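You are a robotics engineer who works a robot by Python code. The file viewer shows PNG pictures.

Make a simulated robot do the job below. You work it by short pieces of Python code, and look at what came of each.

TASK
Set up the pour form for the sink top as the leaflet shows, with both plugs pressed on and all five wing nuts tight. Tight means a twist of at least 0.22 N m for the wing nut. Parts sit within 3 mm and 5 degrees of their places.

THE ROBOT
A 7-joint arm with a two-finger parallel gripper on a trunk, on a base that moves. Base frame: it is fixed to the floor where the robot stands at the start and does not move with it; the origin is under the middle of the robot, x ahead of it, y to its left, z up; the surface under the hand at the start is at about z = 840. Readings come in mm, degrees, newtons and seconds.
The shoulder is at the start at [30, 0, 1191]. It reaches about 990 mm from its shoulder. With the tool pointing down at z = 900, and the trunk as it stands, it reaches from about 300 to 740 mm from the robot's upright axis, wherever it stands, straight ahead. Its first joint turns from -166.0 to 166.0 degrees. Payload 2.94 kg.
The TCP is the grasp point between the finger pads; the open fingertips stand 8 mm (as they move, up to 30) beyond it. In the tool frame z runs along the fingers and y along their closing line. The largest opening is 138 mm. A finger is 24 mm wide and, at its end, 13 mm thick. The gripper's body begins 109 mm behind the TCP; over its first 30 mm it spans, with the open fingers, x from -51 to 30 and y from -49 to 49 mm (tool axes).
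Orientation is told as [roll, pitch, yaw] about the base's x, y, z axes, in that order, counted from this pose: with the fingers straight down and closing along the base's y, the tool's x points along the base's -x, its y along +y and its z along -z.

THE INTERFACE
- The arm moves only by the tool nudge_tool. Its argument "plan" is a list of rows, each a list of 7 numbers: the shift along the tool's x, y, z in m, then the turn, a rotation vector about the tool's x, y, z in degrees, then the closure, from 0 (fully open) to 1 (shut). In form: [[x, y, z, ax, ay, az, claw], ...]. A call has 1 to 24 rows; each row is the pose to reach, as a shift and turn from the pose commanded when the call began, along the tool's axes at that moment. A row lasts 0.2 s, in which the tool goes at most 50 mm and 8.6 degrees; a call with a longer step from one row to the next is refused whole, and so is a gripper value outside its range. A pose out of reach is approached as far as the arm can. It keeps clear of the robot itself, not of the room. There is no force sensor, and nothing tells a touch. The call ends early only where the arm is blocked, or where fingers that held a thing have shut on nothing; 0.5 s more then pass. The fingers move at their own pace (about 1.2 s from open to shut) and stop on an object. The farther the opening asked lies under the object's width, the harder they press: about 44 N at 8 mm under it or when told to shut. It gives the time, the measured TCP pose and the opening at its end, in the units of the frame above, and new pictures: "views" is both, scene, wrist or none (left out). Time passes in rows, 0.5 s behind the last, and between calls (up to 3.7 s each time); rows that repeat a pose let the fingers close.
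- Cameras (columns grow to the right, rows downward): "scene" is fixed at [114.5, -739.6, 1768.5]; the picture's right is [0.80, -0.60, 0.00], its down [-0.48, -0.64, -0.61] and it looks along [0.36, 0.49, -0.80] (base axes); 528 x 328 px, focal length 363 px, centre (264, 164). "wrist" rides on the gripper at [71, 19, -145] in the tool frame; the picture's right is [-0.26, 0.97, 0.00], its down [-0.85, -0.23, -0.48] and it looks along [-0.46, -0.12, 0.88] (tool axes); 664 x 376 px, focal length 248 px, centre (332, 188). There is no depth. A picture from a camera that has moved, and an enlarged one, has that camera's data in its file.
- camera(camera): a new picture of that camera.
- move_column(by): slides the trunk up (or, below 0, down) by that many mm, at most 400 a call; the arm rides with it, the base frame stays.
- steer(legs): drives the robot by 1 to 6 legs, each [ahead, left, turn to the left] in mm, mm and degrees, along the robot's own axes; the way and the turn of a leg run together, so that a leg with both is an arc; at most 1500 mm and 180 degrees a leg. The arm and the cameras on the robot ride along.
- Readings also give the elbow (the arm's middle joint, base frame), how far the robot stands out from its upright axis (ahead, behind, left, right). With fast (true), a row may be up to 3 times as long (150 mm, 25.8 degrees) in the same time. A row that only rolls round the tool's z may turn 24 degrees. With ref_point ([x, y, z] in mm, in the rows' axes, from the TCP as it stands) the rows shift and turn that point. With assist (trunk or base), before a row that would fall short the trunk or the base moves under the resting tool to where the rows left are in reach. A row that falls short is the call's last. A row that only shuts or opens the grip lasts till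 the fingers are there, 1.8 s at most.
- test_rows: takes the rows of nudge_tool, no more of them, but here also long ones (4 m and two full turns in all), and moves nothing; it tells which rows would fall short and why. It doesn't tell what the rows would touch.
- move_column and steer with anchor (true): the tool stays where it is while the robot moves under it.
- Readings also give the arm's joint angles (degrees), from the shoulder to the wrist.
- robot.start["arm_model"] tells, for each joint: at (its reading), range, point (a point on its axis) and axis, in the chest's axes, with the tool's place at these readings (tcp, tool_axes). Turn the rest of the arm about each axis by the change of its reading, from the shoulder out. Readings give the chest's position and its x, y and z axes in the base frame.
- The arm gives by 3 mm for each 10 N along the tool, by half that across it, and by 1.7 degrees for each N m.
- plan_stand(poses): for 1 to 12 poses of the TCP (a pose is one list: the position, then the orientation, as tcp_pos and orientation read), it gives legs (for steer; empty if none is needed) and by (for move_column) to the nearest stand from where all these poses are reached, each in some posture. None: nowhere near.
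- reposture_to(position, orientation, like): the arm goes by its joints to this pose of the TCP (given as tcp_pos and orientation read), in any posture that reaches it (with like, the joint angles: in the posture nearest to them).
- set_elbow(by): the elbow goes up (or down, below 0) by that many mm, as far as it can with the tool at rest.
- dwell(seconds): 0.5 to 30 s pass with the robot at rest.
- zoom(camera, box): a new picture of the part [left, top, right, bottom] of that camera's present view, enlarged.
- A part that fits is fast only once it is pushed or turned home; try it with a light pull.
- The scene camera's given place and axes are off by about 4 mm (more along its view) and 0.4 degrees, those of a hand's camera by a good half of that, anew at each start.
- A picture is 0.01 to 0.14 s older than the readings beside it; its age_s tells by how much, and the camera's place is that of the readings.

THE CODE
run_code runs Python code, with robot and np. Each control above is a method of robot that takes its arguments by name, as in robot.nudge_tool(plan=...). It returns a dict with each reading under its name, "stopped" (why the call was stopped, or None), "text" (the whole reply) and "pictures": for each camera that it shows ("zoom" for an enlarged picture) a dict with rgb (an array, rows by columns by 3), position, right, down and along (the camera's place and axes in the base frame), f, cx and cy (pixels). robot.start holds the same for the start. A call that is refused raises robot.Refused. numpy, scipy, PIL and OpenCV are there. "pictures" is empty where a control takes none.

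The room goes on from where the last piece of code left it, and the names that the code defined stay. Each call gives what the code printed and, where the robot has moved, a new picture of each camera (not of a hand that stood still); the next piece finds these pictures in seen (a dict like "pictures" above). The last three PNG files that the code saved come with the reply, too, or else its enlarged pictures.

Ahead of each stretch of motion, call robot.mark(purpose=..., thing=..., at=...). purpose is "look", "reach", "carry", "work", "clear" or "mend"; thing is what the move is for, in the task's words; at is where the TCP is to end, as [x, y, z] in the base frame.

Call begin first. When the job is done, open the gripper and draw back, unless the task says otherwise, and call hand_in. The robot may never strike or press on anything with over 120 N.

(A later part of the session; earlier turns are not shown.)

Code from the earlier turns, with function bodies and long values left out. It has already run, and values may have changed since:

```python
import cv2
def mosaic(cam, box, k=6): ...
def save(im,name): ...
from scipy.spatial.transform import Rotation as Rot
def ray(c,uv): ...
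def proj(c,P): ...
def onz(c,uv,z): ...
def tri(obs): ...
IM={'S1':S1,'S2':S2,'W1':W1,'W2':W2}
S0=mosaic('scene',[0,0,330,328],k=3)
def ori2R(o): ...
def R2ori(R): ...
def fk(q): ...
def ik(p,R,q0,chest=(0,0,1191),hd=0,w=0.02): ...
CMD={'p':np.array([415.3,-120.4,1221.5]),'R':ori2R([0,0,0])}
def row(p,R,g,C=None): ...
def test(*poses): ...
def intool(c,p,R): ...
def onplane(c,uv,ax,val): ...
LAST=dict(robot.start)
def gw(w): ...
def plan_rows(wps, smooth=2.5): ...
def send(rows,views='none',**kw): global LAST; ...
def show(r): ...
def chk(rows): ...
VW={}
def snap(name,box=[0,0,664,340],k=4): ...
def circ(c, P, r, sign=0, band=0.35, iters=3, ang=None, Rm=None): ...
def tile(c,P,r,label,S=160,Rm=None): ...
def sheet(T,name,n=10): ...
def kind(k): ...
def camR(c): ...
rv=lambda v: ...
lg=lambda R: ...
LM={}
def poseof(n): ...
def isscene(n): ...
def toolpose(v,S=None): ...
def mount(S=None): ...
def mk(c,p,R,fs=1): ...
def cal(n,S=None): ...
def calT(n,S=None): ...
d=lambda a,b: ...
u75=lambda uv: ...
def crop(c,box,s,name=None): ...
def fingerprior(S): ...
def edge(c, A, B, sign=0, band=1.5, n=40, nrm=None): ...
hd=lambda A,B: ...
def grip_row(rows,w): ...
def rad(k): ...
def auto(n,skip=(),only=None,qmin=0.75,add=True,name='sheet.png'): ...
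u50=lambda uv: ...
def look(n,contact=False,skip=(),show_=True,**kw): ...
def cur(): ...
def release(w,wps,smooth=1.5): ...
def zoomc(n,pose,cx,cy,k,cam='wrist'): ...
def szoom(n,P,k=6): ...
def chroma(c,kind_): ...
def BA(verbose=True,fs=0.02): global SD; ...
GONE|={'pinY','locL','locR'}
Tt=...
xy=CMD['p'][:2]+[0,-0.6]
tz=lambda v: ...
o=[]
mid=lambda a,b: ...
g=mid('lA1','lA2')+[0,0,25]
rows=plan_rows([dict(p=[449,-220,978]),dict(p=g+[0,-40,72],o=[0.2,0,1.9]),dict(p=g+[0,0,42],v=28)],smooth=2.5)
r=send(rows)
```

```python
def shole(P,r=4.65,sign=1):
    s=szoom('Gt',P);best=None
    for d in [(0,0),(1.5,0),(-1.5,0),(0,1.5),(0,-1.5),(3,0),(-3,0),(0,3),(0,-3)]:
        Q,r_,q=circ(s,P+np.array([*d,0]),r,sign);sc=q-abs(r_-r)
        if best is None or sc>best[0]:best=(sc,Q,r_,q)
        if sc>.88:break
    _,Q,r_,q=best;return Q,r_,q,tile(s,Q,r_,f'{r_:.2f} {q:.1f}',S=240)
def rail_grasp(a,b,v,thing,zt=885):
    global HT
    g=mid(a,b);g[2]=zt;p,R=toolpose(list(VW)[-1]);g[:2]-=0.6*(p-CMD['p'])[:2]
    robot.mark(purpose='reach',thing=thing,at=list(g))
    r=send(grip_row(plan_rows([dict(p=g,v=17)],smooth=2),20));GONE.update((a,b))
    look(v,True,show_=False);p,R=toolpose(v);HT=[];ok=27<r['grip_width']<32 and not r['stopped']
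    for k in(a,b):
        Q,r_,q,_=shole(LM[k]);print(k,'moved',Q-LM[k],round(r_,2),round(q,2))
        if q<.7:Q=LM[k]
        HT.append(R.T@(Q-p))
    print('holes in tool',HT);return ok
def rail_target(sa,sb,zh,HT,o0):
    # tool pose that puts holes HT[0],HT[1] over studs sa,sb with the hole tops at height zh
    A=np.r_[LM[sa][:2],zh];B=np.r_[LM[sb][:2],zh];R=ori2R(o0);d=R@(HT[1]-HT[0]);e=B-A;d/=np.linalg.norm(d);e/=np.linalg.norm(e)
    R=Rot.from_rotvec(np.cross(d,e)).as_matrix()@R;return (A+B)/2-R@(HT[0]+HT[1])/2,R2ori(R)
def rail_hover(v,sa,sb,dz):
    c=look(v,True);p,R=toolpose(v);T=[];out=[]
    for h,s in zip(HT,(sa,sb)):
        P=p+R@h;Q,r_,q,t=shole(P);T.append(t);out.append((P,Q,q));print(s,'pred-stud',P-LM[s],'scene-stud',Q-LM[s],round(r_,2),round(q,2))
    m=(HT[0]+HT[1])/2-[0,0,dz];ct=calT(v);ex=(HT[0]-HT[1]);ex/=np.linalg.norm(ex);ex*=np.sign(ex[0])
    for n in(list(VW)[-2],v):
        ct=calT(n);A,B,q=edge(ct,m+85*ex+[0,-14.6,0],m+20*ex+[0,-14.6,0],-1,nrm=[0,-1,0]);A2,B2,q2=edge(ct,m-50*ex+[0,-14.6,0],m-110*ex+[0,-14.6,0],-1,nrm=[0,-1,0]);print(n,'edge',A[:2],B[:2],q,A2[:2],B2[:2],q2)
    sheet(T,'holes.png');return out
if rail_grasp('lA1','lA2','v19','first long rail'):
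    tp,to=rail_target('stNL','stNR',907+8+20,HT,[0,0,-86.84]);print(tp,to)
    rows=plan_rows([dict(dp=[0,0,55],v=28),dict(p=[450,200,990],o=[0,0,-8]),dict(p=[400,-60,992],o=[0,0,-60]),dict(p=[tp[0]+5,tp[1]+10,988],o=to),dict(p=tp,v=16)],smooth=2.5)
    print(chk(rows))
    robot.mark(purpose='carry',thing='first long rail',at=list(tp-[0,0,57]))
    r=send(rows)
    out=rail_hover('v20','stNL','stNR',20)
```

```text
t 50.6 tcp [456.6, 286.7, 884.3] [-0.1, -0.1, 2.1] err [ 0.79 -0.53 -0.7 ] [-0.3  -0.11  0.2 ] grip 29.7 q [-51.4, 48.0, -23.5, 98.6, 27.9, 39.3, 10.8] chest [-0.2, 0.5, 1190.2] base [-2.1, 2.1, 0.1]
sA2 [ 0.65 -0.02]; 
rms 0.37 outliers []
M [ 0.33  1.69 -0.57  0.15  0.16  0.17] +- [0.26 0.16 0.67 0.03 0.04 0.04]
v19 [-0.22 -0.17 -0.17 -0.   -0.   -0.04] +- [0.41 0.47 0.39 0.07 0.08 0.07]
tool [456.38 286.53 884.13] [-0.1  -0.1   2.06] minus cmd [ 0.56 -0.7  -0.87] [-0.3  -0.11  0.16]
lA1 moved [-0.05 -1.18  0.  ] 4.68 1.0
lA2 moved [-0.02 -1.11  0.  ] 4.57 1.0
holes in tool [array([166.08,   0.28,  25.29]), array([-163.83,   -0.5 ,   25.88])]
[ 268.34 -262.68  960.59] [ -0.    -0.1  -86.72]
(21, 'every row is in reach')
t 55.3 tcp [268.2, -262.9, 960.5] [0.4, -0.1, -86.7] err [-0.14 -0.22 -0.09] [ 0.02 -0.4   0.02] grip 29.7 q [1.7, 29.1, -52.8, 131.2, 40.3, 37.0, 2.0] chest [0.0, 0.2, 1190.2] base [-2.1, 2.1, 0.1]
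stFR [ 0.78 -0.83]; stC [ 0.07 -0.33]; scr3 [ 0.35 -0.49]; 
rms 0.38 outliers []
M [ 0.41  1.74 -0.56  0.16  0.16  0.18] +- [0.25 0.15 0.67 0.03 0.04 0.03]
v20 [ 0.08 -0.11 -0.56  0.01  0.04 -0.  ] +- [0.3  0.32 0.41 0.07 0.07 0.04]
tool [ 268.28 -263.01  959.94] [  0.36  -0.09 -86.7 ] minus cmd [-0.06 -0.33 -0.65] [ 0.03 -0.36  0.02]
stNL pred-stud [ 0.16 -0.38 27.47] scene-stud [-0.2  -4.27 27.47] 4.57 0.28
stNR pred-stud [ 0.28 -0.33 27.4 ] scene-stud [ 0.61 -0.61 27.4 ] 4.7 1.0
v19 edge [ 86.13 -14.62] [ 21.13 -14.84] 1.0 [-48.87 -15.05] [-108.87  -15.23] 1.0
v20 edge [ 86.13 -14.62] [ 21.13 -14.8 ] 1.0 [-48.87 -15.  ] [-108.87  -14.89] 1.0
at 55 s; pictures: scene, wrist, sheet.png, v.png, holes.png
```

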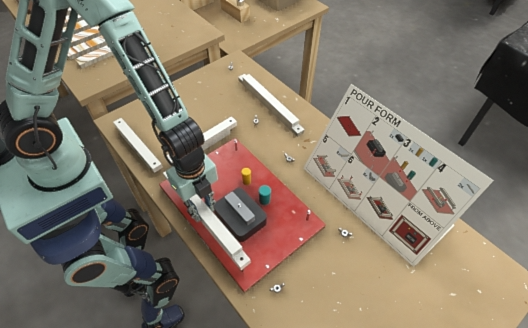

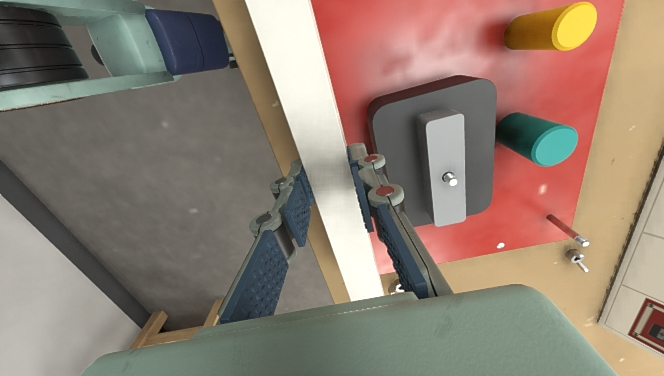

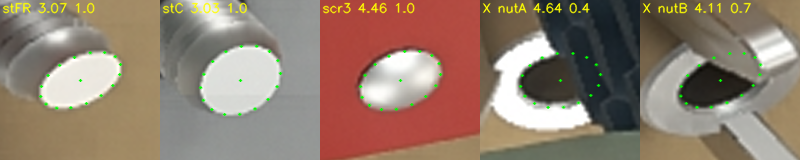

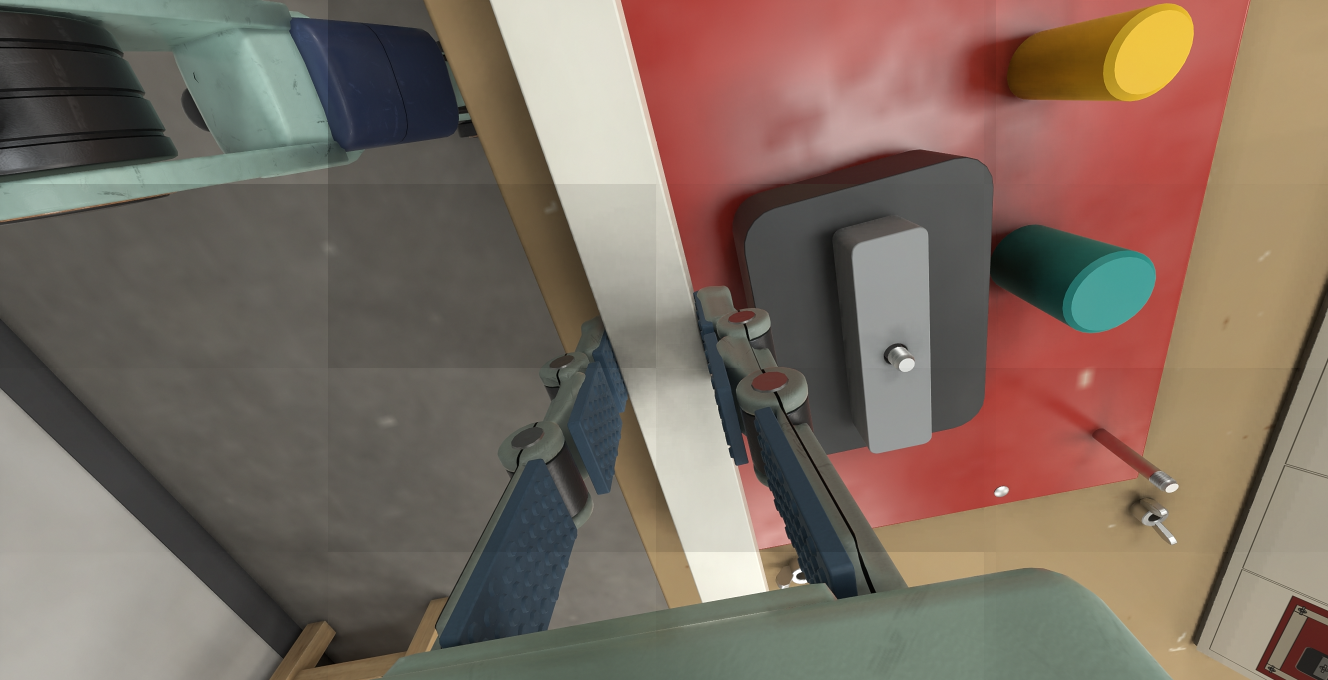

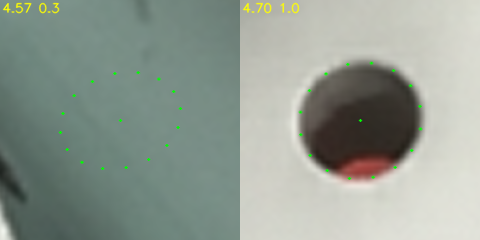

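```python
def rail_down(dxy,dyaw,z1,zf,thing):
    xy=CMD['p'][:2]+dxy;o=CMD['o']+[0,0,dyaw];z0=CMD['p'][2]
    robot.mark(purpose='carry',thing=thing,at=[*xy,zf])
    r=send(plan_rows([dict(p=[*xy,z0-4],o=o,v=6),dict(p=[*xy,z1],v=6)],smooth=1))
    e=lg(ori2R(r['orientation'])@CMD['R'].T)
    if r['tcp_pos'][2]-z1<2.5 and np.abs(e).max()<.8:
        return send(plan_rows([dict(p=[*xy,zf+8],v=14),dict(p=[*xy,zf],v=6)],smooth=1.5))
r=rail_down([-0.4,0.4],0,943,902.7,'first long rail')
c=look('v21',True)
T=[cv2.resize(szoom('Gt',LM[k]-[0,0,30])['rgb'],(664,412)) for k in('stNL','stNR')];save(np.hstack(T),'c.png')
```

```text
t 56.4 tcp [269.6, -261.9, 942.5] [0.3, -0.2, -86.7] err [ 1.66  0.38 -0.5 ] [-0.08 -0.31  0.02] grip 29.7 q [4.6, 31.1, -49.3, 131.5, 43.6, 34.8, -0.6] chest [0.0, 0.2, 1190.2] base [-2.1, 2.1, 0.1]
t 57.8 tcp [267.7, -262.2, 903.1] [0.3, 0.0, -86.7] err [-0.24  0.08  0.4 ] [ 0.12 -0.29  0.02] grip 29.7 q [11.4, 35.7, -41.3, 131.5, 51.0, 30.0, -7.0] chest [-0.2, 0.4, 1190.3] base [-2.1, 2.1, 0.1]
stFR [-0.2   0.45]; stC [-0.41  0.57]; scr3 [-0.2  0.5]; 
rms 0.38 outliers []
M [ 0.45  1.81 -0.63  0.16  0.16  0.19] +- [0.24 0.15 0.66 0.03 0.04 0.03]
v21 [ 0.12 -0.26  0.25  0.    0.05 -0.02] +- [0.31 0.35 0.37 0.07 0.06 0.04]
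tool [ 267.82 -262.46  903.35] [  0.25   0.01 -86.72] minus cmd [-0.12 -0.19  0.65] [ 0.12 -0.25 -0.  ]
at 58 s; pictures: scene, wrist, sheet.png, v.png, c.png
```

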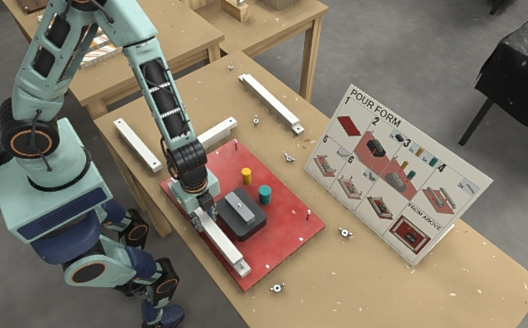

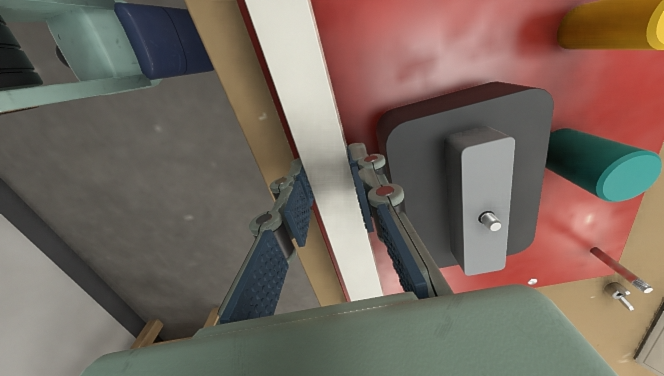

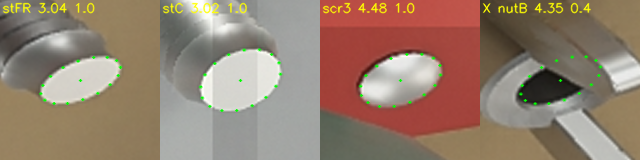

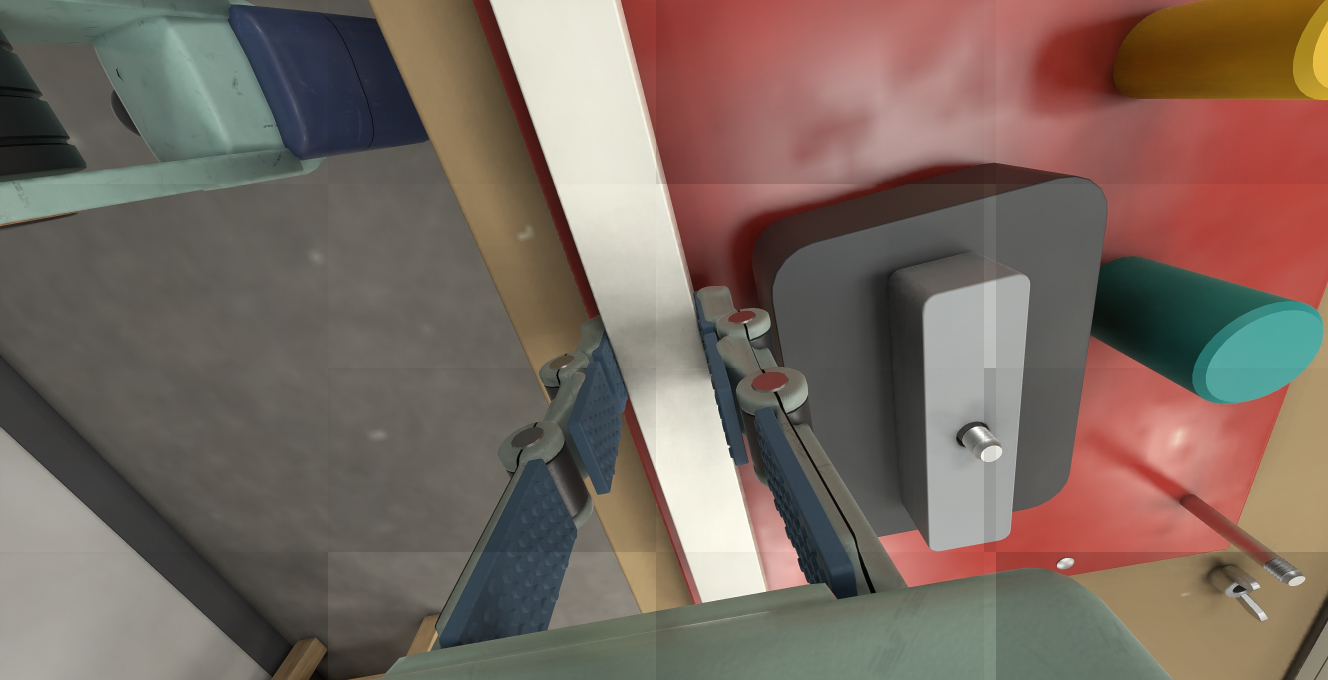

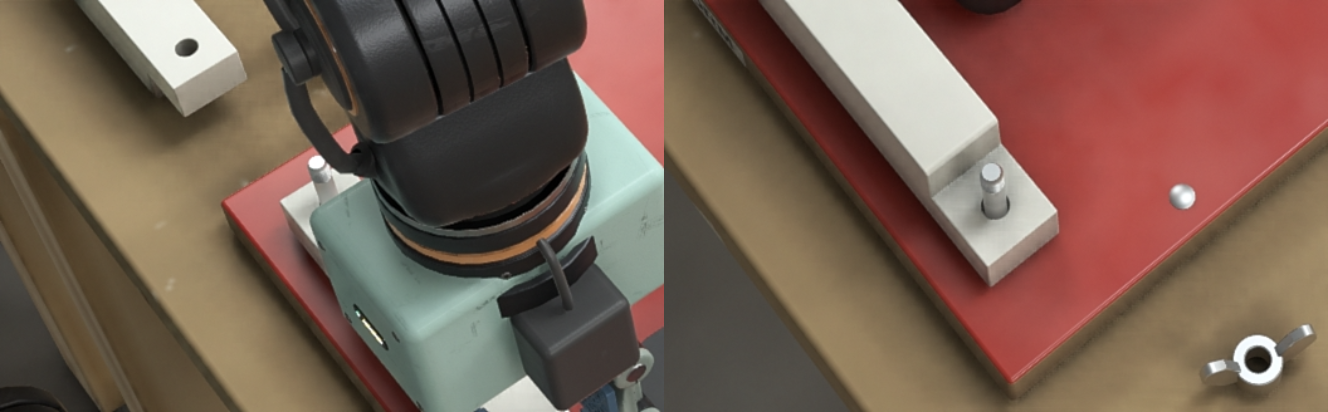

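```python
robot.mark(purpose='clear',thing='first long rail',at=list(CMD['p']+[0,0,58]))
r=send(release(42,[dict(dp=[0,0,58],v=35)]))
g=mid('lB1','lB2')+[0,0,26]
rows=plan_rows([dict(p=[310,-220,980]),dict(p=g+[-35,-25,70],o=[0,0,-90.5],g=gw(58)),dict(p=g+[0,0,42],v=28)],smooth=2.5)
print(chk(np.vstack([rows,np.r_[g,0,0,-90.5,.5]])))
robot.mark(purpose='reach',thing='second long rail',at=list(g))
r=send(rows)
c=look('v22',show_=False)
for k in('lB1','lB2'):
    Q,r_,q,_=shole(LM[k]);print(k,Q-LM[k],r_,q)
```

```text
t 59.4 tcp [270.4, -262.0, 960.0] [0.3, 0.0, -86.7] err [ 2.46  0.28 -0.7 ] [ 0.12 -0.29  0.02] grip 42.6 q [2.4, 28.8, -51.9, 130.9, 39.4, 37.0, 2.9] chest [-0.2, 0.5, 1190.2] base [-2.1, 2.1, 0.1]
(17, 'every row is in reach')
t 63.0 tcp [710.1, 32.6, 926.4] [-0.2, -0.1, -90.5] err [-0.27  0.46 -0.2 ] [-0.1  0.2 -0. ] grip 56.3 q [-17.7, 72.7, -43.0, 45.0, 42.7, 73.6, 78.1] chest [-0.2, 0.4, 1190.0] base [-2.1, 2.1, 0.1]
stFL [-0.87 -0.2 ]; scr1 [-1.17 -0.06]; scr2 [-1.83 -0.43]; sA2 [-0.81  0.25]; 
rms 0.38 outliers []
M [ 0.45  1.8  -0.63  0.16  0.16  0.18] +- [0.23 0.15 0.66 0.03 0.04 0.03]
v22 [ 0.18 -0.51 -0.29 -0.03 -0.06 -0.04] +- [0.32 0.28 0.34 0.06 0.06 0.05]
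tool [710.28  32.09 926.11] [ -0.14  -0.13 -90.54] minus cmd [-0.1  -0.05 -0.48] [-0.12  0.14 -0.04]
lB1 [0.03 0.01 0.  ] 4.577553583803064 1.0
lB2 [-1.3  -2.12  0.  ] 4.494812531011546 0.20833333333333334
at 63 s; pictures: scene, wrist, sheet.png
```

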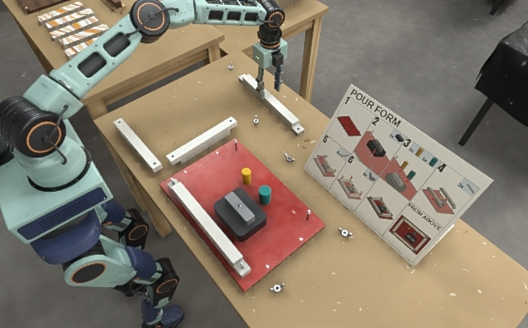

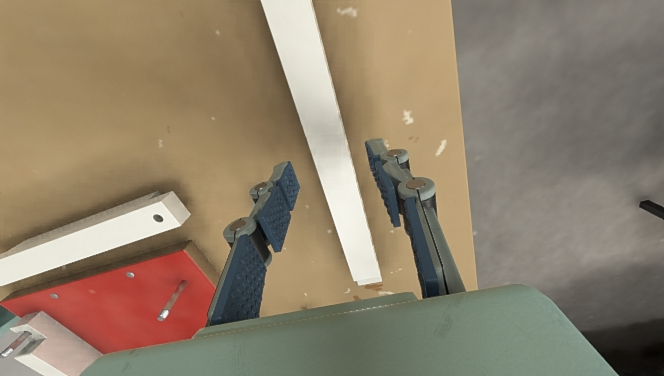

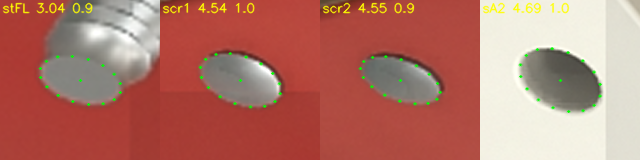

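```python
def rail_edge(n,dz):
    ct=calT(n);m=(HT[0]+HT[1])/2-[0,0,dz];ex=(HT[0]-HT[1]);ex/=np.linalg.norm(ex);ex*=np.sign(ex[0])
    A,B,q=edge(ct,m+85*ex+[0,-14.8,0],m+20*ex+[0,-14.8,0],-1,nrm=[0,-1,0]);A2,B2,q2=edge(ct,m-50*ex+[0,-14.8,0],m-100*ex+[0,-14.8,0],-1,nrm=[0,-1,0])
    P=np.array([A,B,A2,B2]);f=np.polyfit(P[:,0],P[:,1]+14.75,1);print('edge',P[:,1],q,q2,'-> hole y',[np.polyval(f,h[0]).round(2) for h in HT]);return f
if rail_grasp('lB2','lB1','v23','second long rail'):
    f=rail_edge('v23',20);HT[0][0]=HT[1][0]+329.9;HT[0][1]=HT[1][1]+f[0]*329.9;print(HT)
    tp,to=rail_target('stFL','stFR',907+8+20,HT,[0,0,-86.84]);print(tp,to)
    rows=plan_rows([dict(dp=[-3,0,40],v=25),dict(p=[570,-20,985]),dict(p=[tp[0]+8,tp[1]+15,985],o=to),dict(p=tp,v=16)],smooth=2.5)
    print(chk(rows))
    robot.mark(purpose='carry',thing='second long rail',at=list(tp-[0,0,57]))
    r=send(rows)
    out=rail_hover('v24','stFL','stFR',20)
```

```text
t 65.1 tcp [711.8, 32.6, 884.8] [-0.2, -0.1, -90.5] err [ 1.39  0.38 -0.2 ] [-0.1  0.2 -0. ] grip 30.1 q [-17.7, 76.9, -43.8, 44.1, 45.5, 71.0, 77.6] chest [0.4, -0.8, 1192.5] base [-2.1, 2.1, 0.1]
scr1 [-0.33 -0.89]; sA2 [ 0.4  -0.52]; 
rms 0.38 outliers []
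M [ 0.43  1.79 -0.62  0.16  0.16  0.19] +- [0.23 0.15 0.66 0.03 0.04 0.03]
v23 [-0.72  0.26 -0.05  0.02 -0.07 -0.02] +- [0.42 0.32 0.39 0.08 0.07 0.07]
tool [711.08  32.86 884.75] [ -0.13  -0.08 -90.52] minus cmd [ 0.67  0.64 -0.25] [-0.08  0.13 -0.02]
lB2 moved [ 0.17 -1.4   0.  ] 4.46 0.31
lB1 moved [ 1.04 -0.13  0.  ] 4.57 1.0
holes in tool [array([164.32,  -0.59,  25.9 ]), array([-165.8 ,    0.34,   26.36])]
edge [-14.83 -14.84 -14.79 -14.77] 1.0 1.0 -> hole y [np.float64(-0.13), np.float64(0.0)]
[array([164.1 ,   0.21,  25.9 ]), array([-165.8 ,    0.34,   26.36])]
[ 497.23 -248.06  961.13] [  0.    -0.08 -86.88]
(15, 'every row is in reach')
t 68.4 tcp [498.4, -248.1, 962.7] [0.0, -0.2, -87.0] err [ 1.17 -0.04  1.57] [-0.12 -0.01 -0.12] grip 30.1 q [-4.4, 48.5, -46.8, 94.9, 41.3, 55.3, 29.6] chest [0.7, -0.9, 1192.1] base [-2.1, 2.1, 0.1]
scr3 [1.01 0.46]; nutC [ 1.07 -0.23]; 
rms 0.38 outliers []
M [ 0.42  1.77 -0.58  0.16  0.16  0.18] +- [0.23 0.15 0.66 0.03 0.04 0.03]
v24 [-0.78  0.06  0.06 -0.02  0.03  0.04] +- [0.35 0.36 0.44 0.07 0.08 0.07]
tool [ 497.62 -248.04  962.76] [ -0.03  -0.22 -86.96] minus cmd [0.39 0.02 1.63] [-0.14  0.03 -0.07]
stFL pred-stud [ 0.55 -0.03 29.31] scene-stud [ 0.19 -0.55 29.31] 4.72 0.62
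stFR pred-stud [ 0.1   0.01 30.07] scene-stud [-0.28 -0.17 30.07] 4.64 1.0
v23 edge [ 84.15 -14.85] [ 19.15 -14.85] 1.0 [-50.85 -14.8 ] [-110.85  -14.76] 1.0
v24 edge [ 84.15 -14.84] [ 19.15 -14.86] 1.0 [-50.85 -14.78] [-110.85  -14.54] 1.0
at 68 s; pictures: scene, wrist, sheet.png, v.png, holes.png
```

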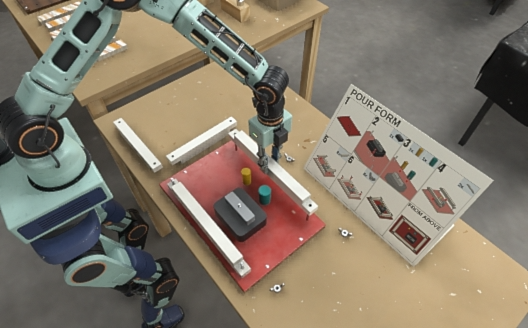

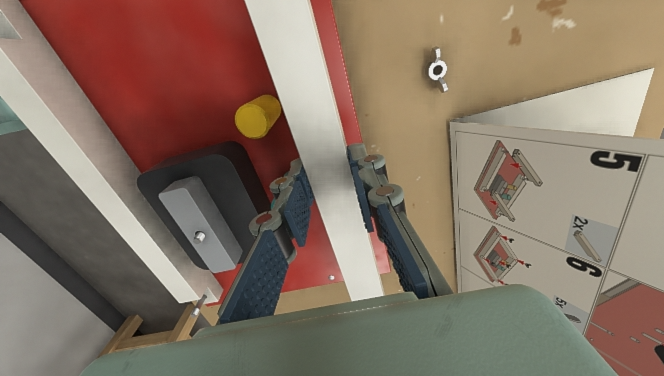

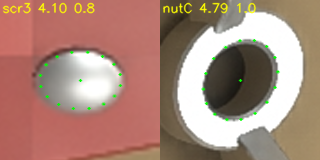

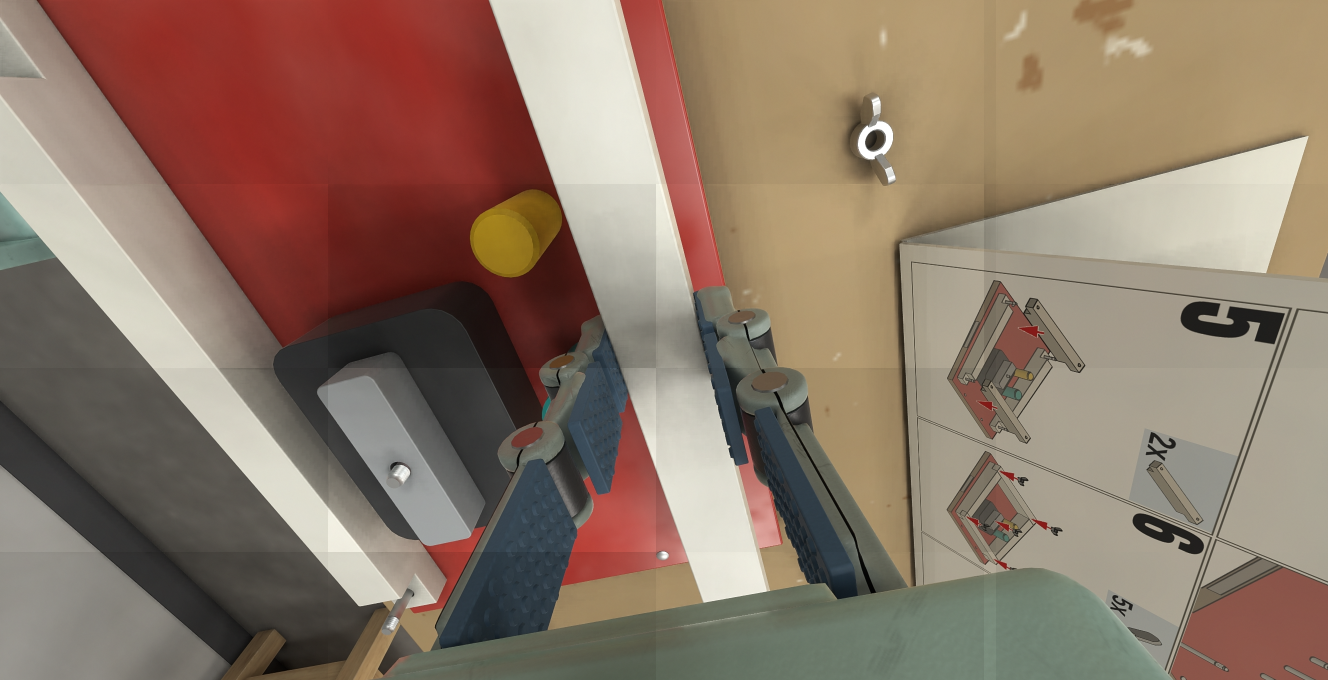

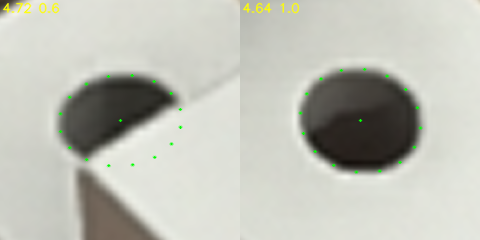

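```python
r=rail_down([-0.2,0.1],0.05,943,902.3,'second long rail')
T=[cv2.resize(szoom('Gt',LM[k]-[0,0,30])['rgb'],(664,412)) for k in('stFL','stFR')];save(np.hstack(T),'c.png')
# reach study for the short rail near the body
q=np.array(LAST['joint angles'])
for ch in(1191,1150,1100,1060,1040):
    print(ch,[(ik([240,121,z],ori2R([0,0,-85.8]),np.array([-40,20,-20,140,20,20,70.]),chest=(0,0,ch))) for z in(885,930)])
for z in (885,930,960):print(z,test(([240,121,z],[0,0,-85.8])))
```

```text
t 69.8 tcp [497.7, -248.0, 943.4] [0.0, -0.2, -87.0] err [ 0.67 -0.04  0.4 ] [-0.12 -0.01 -0.17] grip 30.1 q [-3.9, 50.6, -46.3, 95.1, 43.5, 53.8, 28.1] chest [0.7, -0.9, 1192.3] base [-2.1, 2.1, 0.1]
t 71.2 tcp [498.1, -248.4, 903.8] [0.0, -0.1, -87.0] err [ 1.07 -0.44  1.5 ] [-0.02 -0.   -0.17] grip 30.1 q [-1.9, 54.1, -43.1, 95.0, 46.0, 50.1, 26.6] chest [0.2, -0.7, 1192.4] base [-2.1, 2.1, 0.1]
1191 [(array([-41.52,  26.8 , -12.11, 147.  ,  31.75,  10.42,  84.95]), np.float64(16.806489384592705)), (array([-58.03,  18.37, -29.75, 147.  ,  25.55,  21.22,  90.97]), np.float64(18.33283779896139))]
1150 [(array([-56.75,  19.16, -28.4 , 147.  ,  26.57,  20.4 ,  90.02]), np.float64(18.436258088732092)), (array([-63.55,   8.32, -34.87, 147.  ,   9.97,  28.38, 105.83]), np.float64(14.57551024470675))]
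1100 [(array([-62.2 ,   6.86, -33.3 , 147.  ,   7.67,  29.23, 108.08]), np.float64(13.78194864002263)), (array([-42.65,  -4.2 , -12.36, 147.  ,  -1.46,  37.54, 117.29]), np.float64(3.3833775645364965))]
1060 [(array([-44.69,  -3.13, -14.45, 147.  ,  -1.29,  36.64, 117.11]), np.float64(4.825511023228629)), (array([-35.43, -10.79,  -5.02, 144.64,  -1.29,  46.12, 117.2 ]), np.float64(0.012154866152143288))]
1040 [(array([-37.95,  -7.14,  -7.61, 146.69,  -1.44,  40.41, 117.31]), np.float64(0.013283476147559647)), (array([-33.99, -13.31,  -3.59, 142.78,  -1.06,  50.52, 116.98]), np.float64(0.011497403782915902))]
885 would fall short: row 1 (row 1: joint 4 at its end (1 is at the shoulder); short by 89.0 mm and 0.0 degrees; the last pose is in reach with the trunk moved by -150.0 mm; with assist the robot looks for a place from which the rows are in reach)
930 would fall short: row 1 (row 1: joint 4 at its end (1 is at the shoulder); short by 90.0 mm and 0.0 degrees; the last pose is in reach with the trunk moved by -100.0 mm; with assist the robot looks for a place from which the rows are in reach)
960 would fall short: row 1 (row 1: joint 4 at its end (1 is at the shoulder); short by 89.0 mm and 0.0 degrees; the last pose is in reach with the trunk moved by -100.0 mm; with assist the robot looks for a place from which the rows are in reach)
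at 71 s; pictures: scene, wrist, c.png
```

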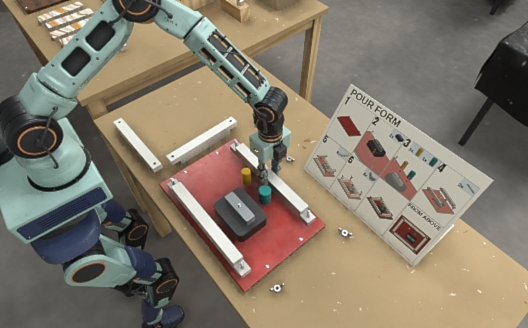

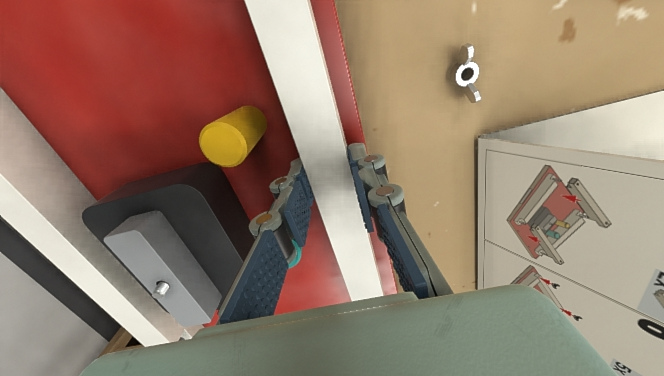

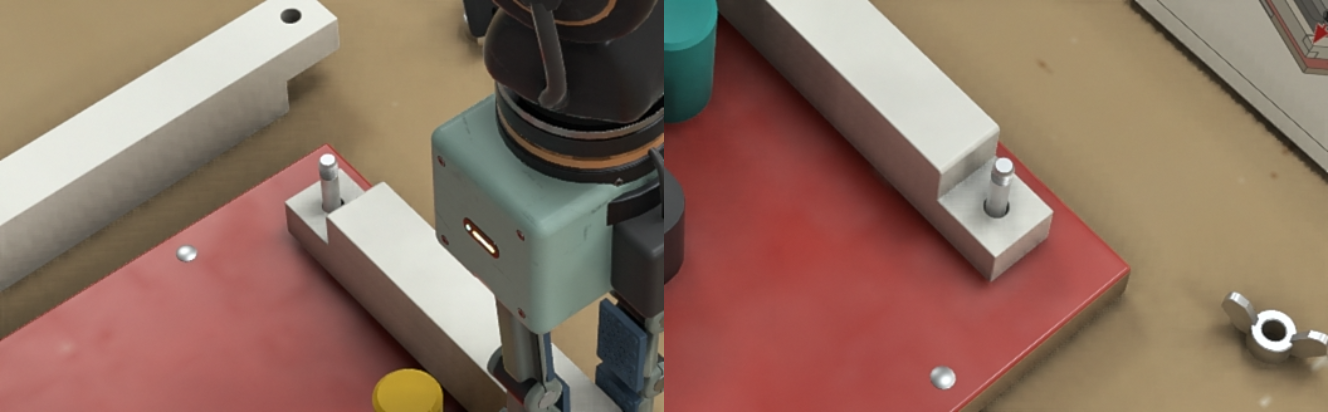

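```python
IM['S0']=S0;c=cal('S0')
print('table leg foot',onz(c,(490,712),0),onz(c,(513,692),0),'other',onz(c,(432,636),0))
print('table corner',onz(c,(281,361),838.7),onz(c,(748,982),838.7))
for z in(350,400,450,500):print('knees',z,onz(c,(445,680),z),onz(c,(530,850),z))
print('toe',onz(c,(550,950),30))
for z in (900,950,1050):print('chest corner',onz(c,(330,565),z))
P=lambda k,z,y=0:[*LM[k][:2],z,0,0,y]
for nm,ps in [('E',[P('nutE',872),P('nutE',920)]),('E+NL',[P('nutE',872),P('stNL',930)]),('NL',[P('stNL',930),P('stNL',960)]),('B',[P('nutB',872)]),('B+rail',[P('nutB',872),[240,121,885,0,0,-86]]),('B+rail+NL',[P('nutB',872),[240,121,885,0,0,-86],P('stNL',930),P('nutD',872)])]:
    print(nm,robot.plan_stand(poses=ps)['text'].replace('\n',' '))
```

```text
table leg foot [195.72 263.35   0.  ] [246.68 273.84   0.  ] other [180.55 465.21   0.  ]
table corner [168.12 341.39 838.7 ] [ 213.68 -544.43  838.7 ]
knees 350 [150.82 149.81 350.  ] [ 130.64 -142.29  350.  ]
knees 400 [149.54 118.62 400.  ] [ 130.07 -163.19  400.  ]
knees 450 [148.26  87.43 450.  ] [ 129.5  -184.09  450.  ]
knees 500 [146.98  56.23 500.  ] [ 128.93 -204.98  500.  ]
toe [  85.31 -162.03   30.  ]
chest corner [102.8  -16.93 900.  ]
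chest corner [103.47 -58.28 950.  ]
chest corner [ 104.81 -140.97 1050.  ]
E legs: [[1050.0, 0.0, 0.0]] by: 0.0
E+NL legs: [[750.0, -75.0, 0.0], [0.0, 0.0, -90.0]] by: -400.0
NL legs: [] by: -100.0
B legs: [[75.0, -300.0, 0.0]] by: 0.0
B+rail legs: [[75.0, -300.0, 0.0]] by: 0.0
B+rail+NL legs: [[75.0, -300.0, 0.0]] by: -100.0
at 71 s; pictures: scene, wrist
```

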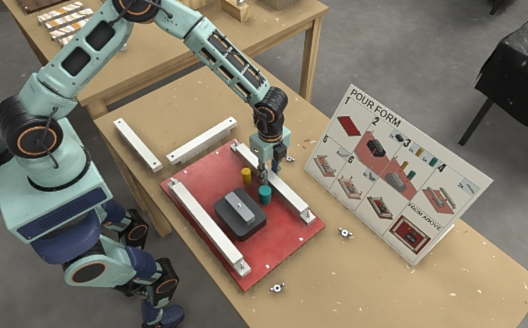

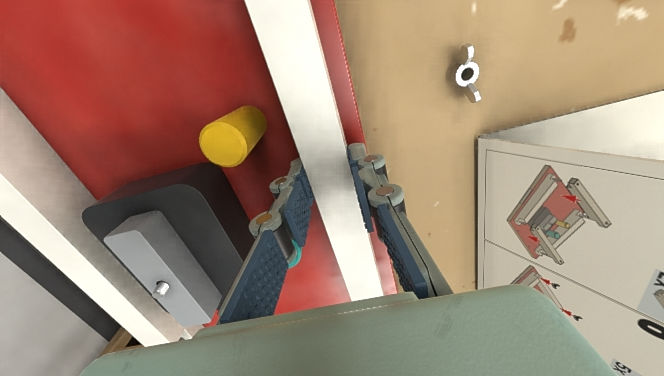

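```python
def drive(leg):
    global LAST
    b0=np.array(LAST['robot x, y, heading']);r=robot.steer(legs=[leg]);b1=np.array(r['robot x, y, heading'])
    Rz=rv([0,0,b1[2]-b0[2]]);CMD['p']=Rz@(CMD['p']-[*b0[:2],0])+[*b1[:2],0];CMD['o']=CMD['o']+[0,0,b1[2]-b0[2]];CMD['R']=ori2R(CMD['o'])
    LAST=r;show(r);print(r['stopped']);return r
robot.mark(purpose='clear',thing='second long rail',at=list(CMD['p']+[0,0,75]))
r=send(release(44,[dict(dp=[0,0,75],v=35)]))
robot.mark(purpose='reach',thing='first short rail',at=[240,121,885])
r=drive([-50,0,0]);print(r['text'])
c=look('v25')
```

```text
t 73.1 tcp [498.5, -248.2, 977.3] [0.1, -0.1, -87.0] err [ 1.47 -0.24 -0.  ] [-0.01 -0.1  -0.17] grip 44.2 q [-5.2, 47.7, -48.6, 94.1, 41.0, 57.4, 29.8] chest [-0.1, -0.4, 1190.2] base [-2.1, 2.1, 0.1]
t 74.3 tcp [449.8, -248.2, 978.1] [0.1, -0.1, -87.0] err [-0.36  4.5   0.8 ] [-0.01 -0.1   0.03] grip 44.2 q [-5.2, 47.7, -48.6, 94.2, 41.0, 57.4, 29.8] chest [-47.3, -0.6, 1190.1] base [-48.1, -0.9, -0.1]
None
t: 74.3
tcp_pos: [449.8, -248.2, 978.1]
orientation: [0.1, -0.1, -87.0]
grip_width: 44.2
joint angles: [-5.2, 47.7, -48.6, 94.2, 41.0, 57.4, 29.8]
elbow: [264.6, -1.9, 1417.0]
trunk travel left (down, up): [-410.0, 43.0]
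robot x, y, heading: [-48.1, -0.9, -0.1]
stands out: [548.0, 283.0, 283.0, 300.0]
chest position: [-47.3, -0.6, 1190.1]
chest axes: [[1.0, 0.0, 0.0003], [0.0, 1.0, 0.0], [-0.0003, 0.0, 1.0]]
scr4 [0.78 0.64]; nutC [1.03 0.46]; 
rms 0.41 outliers [('v25cmd', [-0.6, 3.8, 0.5, -0.1, 0.0, 0.1])]
M [ 0.42  1.76 -0.52  0.16  0.16  0.18] +- [0.23 0.15 0.66 0.03 0.04 0.03]
v25 [-0.24 -0.68 -0.3  -0.02  0.1  -0.01] +- [0.33 0.33 0.38 0.07 0.07 0.07]
tool [ 449.56 -248.88  977.8 ] [ -0.    -0.11 -87.01] minus cmd [-0.6   3.83  0.5 ] [-0.03  0.    0.02]
at 74 s; pictures: scene, wrist, sheet.png, v.png
```

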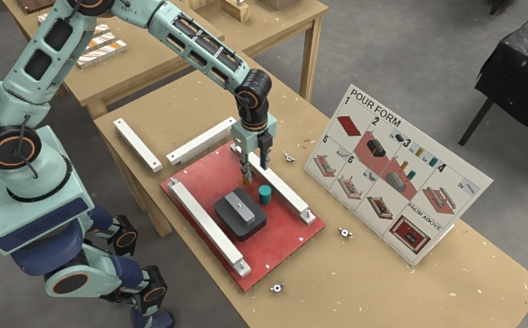

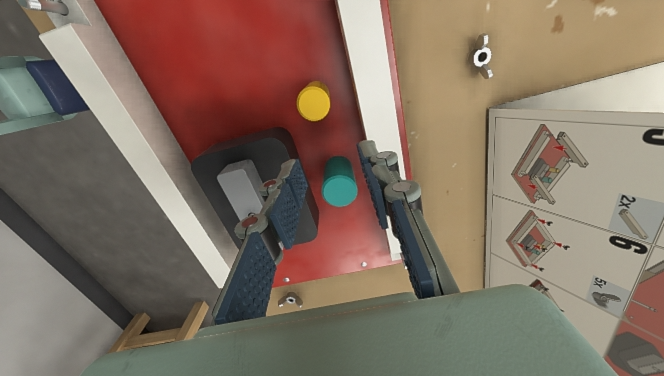

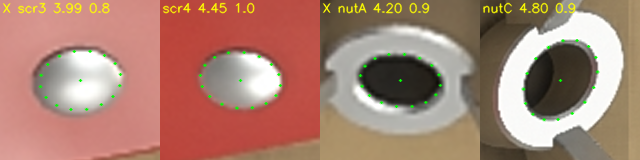

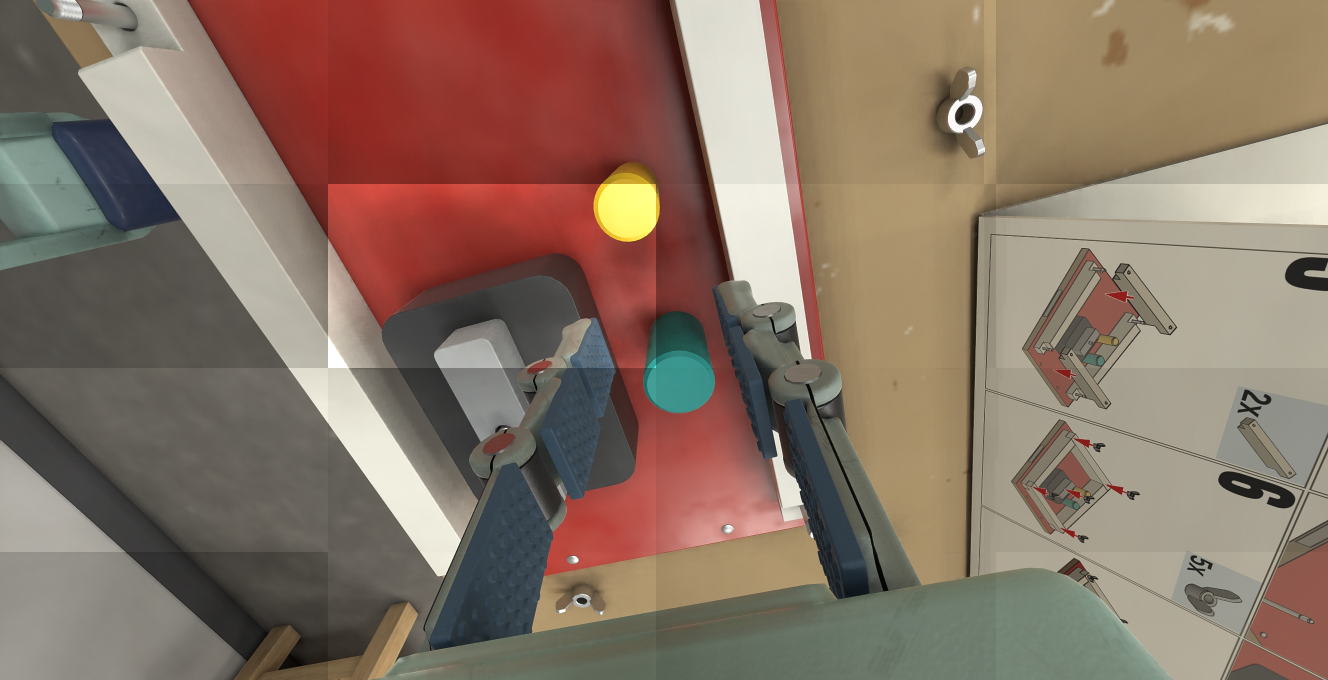

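```python
CMD['p']=np.array([449.5,-248.5,977.3]);CMD['o']=CMD['o']+[0,0,.2];CMD['R']=ori2R(CMD['o']);VW['v25']['contact']=True
def drive(leg):
    global LAST
    f=lambda r:(np.array(r['chest position'])*[1,1,0],np.degrees(np.arctan2(r['chest axes'][0][1],r['chest axes'][0][0])))
    b0,h0=f(LAST);r=robot.steer(legs=[leg]);b1,h1=f(r)
    CMD['p']=rv([0,0,h1-h0])@(CMD['p']-b0)+b1;CMD['o']=CMD['o']+[0,0,h1-h0];CMD['R']=ori2R(CMD['o'])
    LAST=r;show(r);print(r['stopped']);return r
g=mid('sB1','sB2')+[0,0,6]
rows=plan_rows([dict(p=[330,-60,972],g=gw(58)),dict(p=g+[12,-22,66],o=[0,0,-85.8]),dict(p=g+[0,0,42],v=28)],smooth=2.5)
ck=chk(np.vstack([rows,np.r_[g,0,0,-85.8,.5]]));print(ck)
if ck[1].startswith('every'):
    robot.mark(purpose='reach',thing='first short rail',at=list(g))
    r=send(rows)
    c=look('v26',show_=False)
    for k in('sB1','sB2'):
        Q,r_,q,_=shole(LM[k]);print(k,Q-LM[k],r_,q)
```

```text
(14, 'every row is in reach')
t 77.2 tcp [239.6, 122.9, 925.9] [-0.2, 0.1, -86.0] err [-0.2   1.64 -0.66] [ 0.09  0.21 -0.2 ] grip 56.7 q [-69.2, 26.2, -47.5, 143.5, 47.7, 26.2, 66.1] chest [-47.4, -0.6, 1190.1] base [-48.4, -0.9, -0.1]
scr1 [-0.77  2.76]; sB2 [0.49 1.81]; 
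rms 0.39 outliers []
M [ 0.38  1.76 -0.56  0.16  0.15  0.19] +- [0.22 0.14 0.66 0.03 0.04 0.03]
v26 [-0.32 -0.65  0.85 -0.06 -0.06 -0.05] +- [0.26 0.34 0.35 0.07 0.07 0.07]
tool [239.28 122.25 926.75] [ -0.14   0.03 -86.05] minus cmd [-0.52  0.99  0.19] [ 0.02  0.14 -0.25]
sB1 [0.03 0.01 0.  ] 4.61432191771416 1.0
sB2 [-0.01 -0.04  0.  ] 4.635473208102046 1.0
at 77 s; pictures: scene, wrist, sheet.png
```

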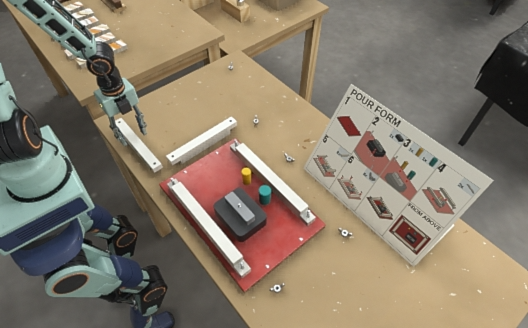

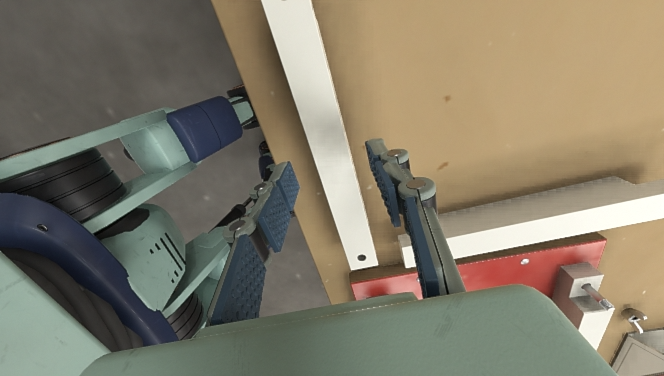

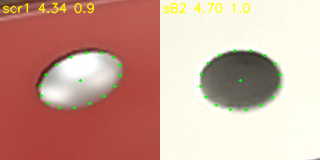

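```python
if rail_grasp('sB1','sB2','v27','first short rail'):
    f=rail_edge('v27',0);print(circ(calT('v27'),HT[1],4.7,1))
    tp,to=rail_target('stNL','stFL',942,HT,[0.2,0,3.14]);print(tp,to)
    rows=plan_rows([dict(dp=[0,0,45],v=25),dict(p=[290,70,980],o=[0,0,-60]),dict(p=[tp[0]-3,tp[1]+6,978],o=to),dict(p=tp,v=16)],smooth=2.5)
    print(chk(rows))
    robot.mark(purpose='carry',thing='first short rail',at=list(tp-[0,0,44]))
    r=send(rows)
    out=rail_hover('v28','stNL','stFL',0);print(circ(calT('v28'),HT[1],4.7,1))
```

```text
t 79.5 tcp [241.0, 121.9, 884.1] [-0.2, 0.1, -85.9] err [ 0.82  1.2  -0.9 ] [ 0.09  0.21 -0.1 ] grip 30.0 q [-56.6, 31.8, -33.8, 143.3, 61.4, 19.6, 53.0] chest [-47.3, -0.6, 1190.1] base [-48.4, -0.9, -0.1]
scr1 [-0.07  3.41]; 
rms 0.4 outliers []
M [ 0.34  1.75 -0.58  0.15  0.15  0.2 ] +- [0.22 0.14 0.66 0.03 0.04 0.03]
v27 [-0.72 -0.88  0.54 -0.06 -0.07 -0.09] +- [0.42 0.48 0.43 0.08 0.08 0.07]
tool [240.28 121.02 884.64] [ -0.13   0.03 -85.99] minus cmd [ 0.1   0.32 -0.36] [ 0.02  0.14 -0.19]
sB1 moved [-2.56 -1.19  0.  ] 4.5 0.36
sB2 moved [0.18 0.02 0.  ] 4.64 1.0
holes in tool [array([115.3 ,  -0.66,   6.13]), array([-114.61,    0.19,    6.01])]
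edge [-15.15 -14.98 -14.8  -14.49] 1.0 1.0 -> hole y [np.float64(-0.54), np.float64(0.25)]
(array([-114.3 ,    0.29,    6.01]), np.float64(4.748764498585897), 0.8888888888888888)
[374.21 -90.26 948.07] [0.2  0.03 2.9 ]
(18, 'every row is in reach')
t 83.6 tcp [374.6, -89.9, 948.9] [0.1, 0.1, 2.6] err [0.39 0.36 0.83] [-0.1   0.07 -0.3 ] grip 30.0 q [-14.7, 29.9, -32.3, 121.7, 27.3, 35.7, -39.5] chest [-47.2, -0.7, 1190.3] base [-48.4, -0.9, -0.1]
stFR [-0.08 -0.79]; stC [-0.26 -0.69]; scr2 [-0.42 -0.5 ]; scr3 [-0.15 -0.75]; sA1 [-0.38 -0.3 ]; sA2 [-0.1  -0.24]; 
rms 0.4 outliers []
M [ 0.34  1.75 -0.59  0.15  0.15  0.2 ] +- [0.21 0.14 0.65 0.03 0.03 0.03]
v28 [ 0.37  0.41 -0.24 -0.01  0.01 -0.01] +- [0.2  0.18 0.18 0.04 0.04 0.03]
tool [374.97 -89.49 948.66] [0.09 0.11 2.59] minus cmd [0.76 0.76 0.59] [-0.11  0.08 -0.31]
stNL pred-stud [ 0.75  1.37 35.85] scene-stud [ 0.51  1.83 35.85] 4.66 1.0
stFL pred-stud [ 0.79  0.12 35.52] scene-stud [ 0.59  0.14 35.52] 4.64 1.0
v27 edge [ 85.34 -15.15] [ 20.35 -14.99] 1.0 [-49.65 -14.8 ] [-109.65  -14.47] 1.0
v28 edge [ 85.34 -15.18] [ 20.35 -14.96] 0.875 [-49.65 -14.77] [-109.65  -14.67] 1.0
(array([-114.33,    0.16,    6.01]), np.float64(4.7395073296107), 1.0)
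at 84 s; pictures: scene, wrist, sheet.png, v.png, holes.png
```

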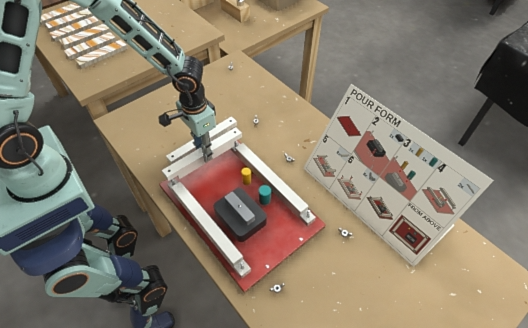

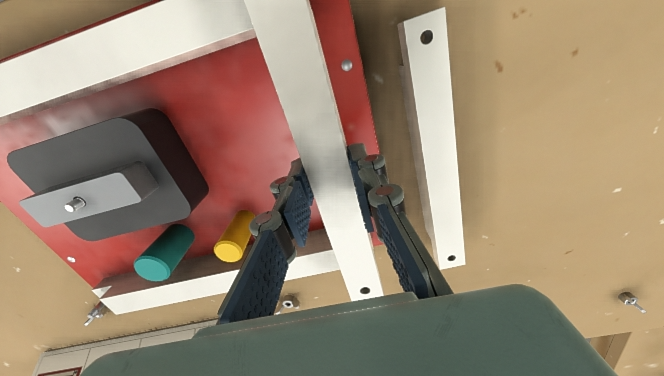

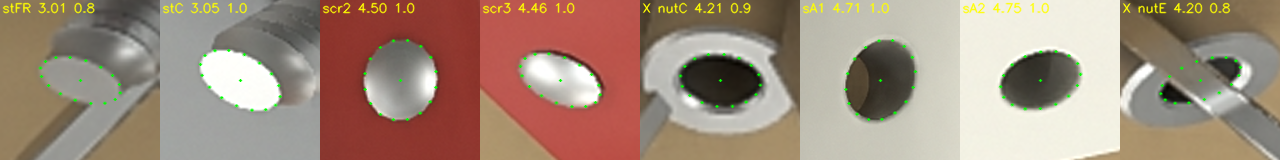

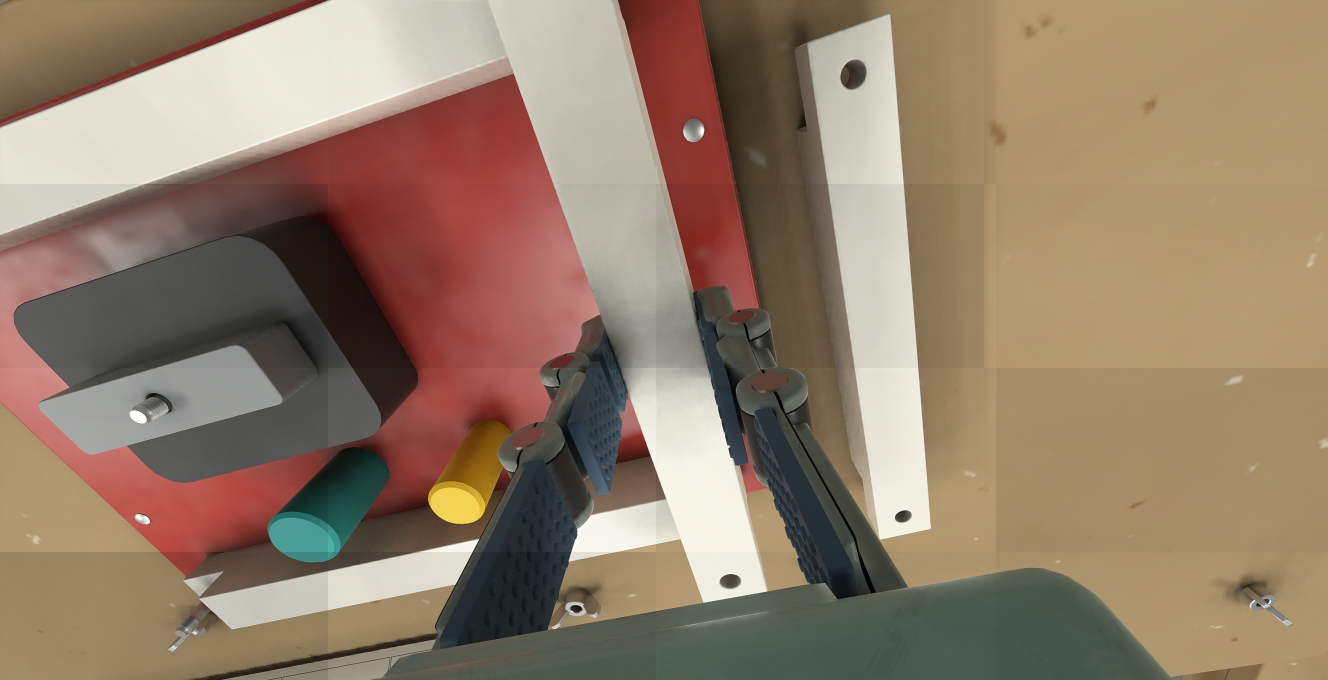

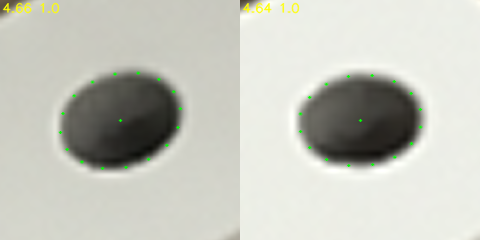

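```python
r=rail_down([-0.6,-0.85],0.4,924,902.2,'first short rail')
T=[cv2.resize(szoom('Gt',LM[k]-[0,0,20])['rgb'],(664,412)) for k in('stNL','stFL')];save(np.hstack(T),'c.png')
c=look('v29',True,show_=False)
```

```text
t 85.0 tcp [373.9, -90.4, 925.5] [0.1, 0.0, 3.2] err [0.29 0.71 1.5 ] [-0.1  -0.04 -0.1 ] grip 30.0 q [-12.1, 32.7, -29.4, 122.0, 29.7, 32.5, -42.2] chest [-47.2, -0.7, 1190.3] base [-48.4, -0.9, -0.1]
t 86.1 tcp [374.1, -92.1, 903.2] [0.0, -0.1, 3.2] err [ 0.49 -0.99  1.  ] [-0.19 -0.14 -0.1 ] grip 30.0 q [-9.8, 35.4, -26.7, 122.0, 32.0, 29.4, -44.1] chest [-47.5, -0.5, 1190.4] base [-48.4, -0.9, -0.1]
scr2 [-0.26 -1.29]; scr3 [0.21 0.21]; sA1 [-0.4  -1.51]; 
rms 0.4 outliers []
M [ 0.32  1.77 -0.57  0.15  0.15  0.2 ] +- [0.21 0.14 0.65 0.03 0.03 0.03]
v29 [ 0.21  1.04  0.56  0.    0.03 -0.11] +- [0.2  0.23 0.33 0.06 0.08 0.05]
tool [374.31 -91.06 903.76] [ 0.   -0.07  3.09] minus cmd [0.7  0.05 1.56] [-0.19 -0.11 -0.21]
at 86 s; pictures: scene, wrist, c.png, sheet.png
```

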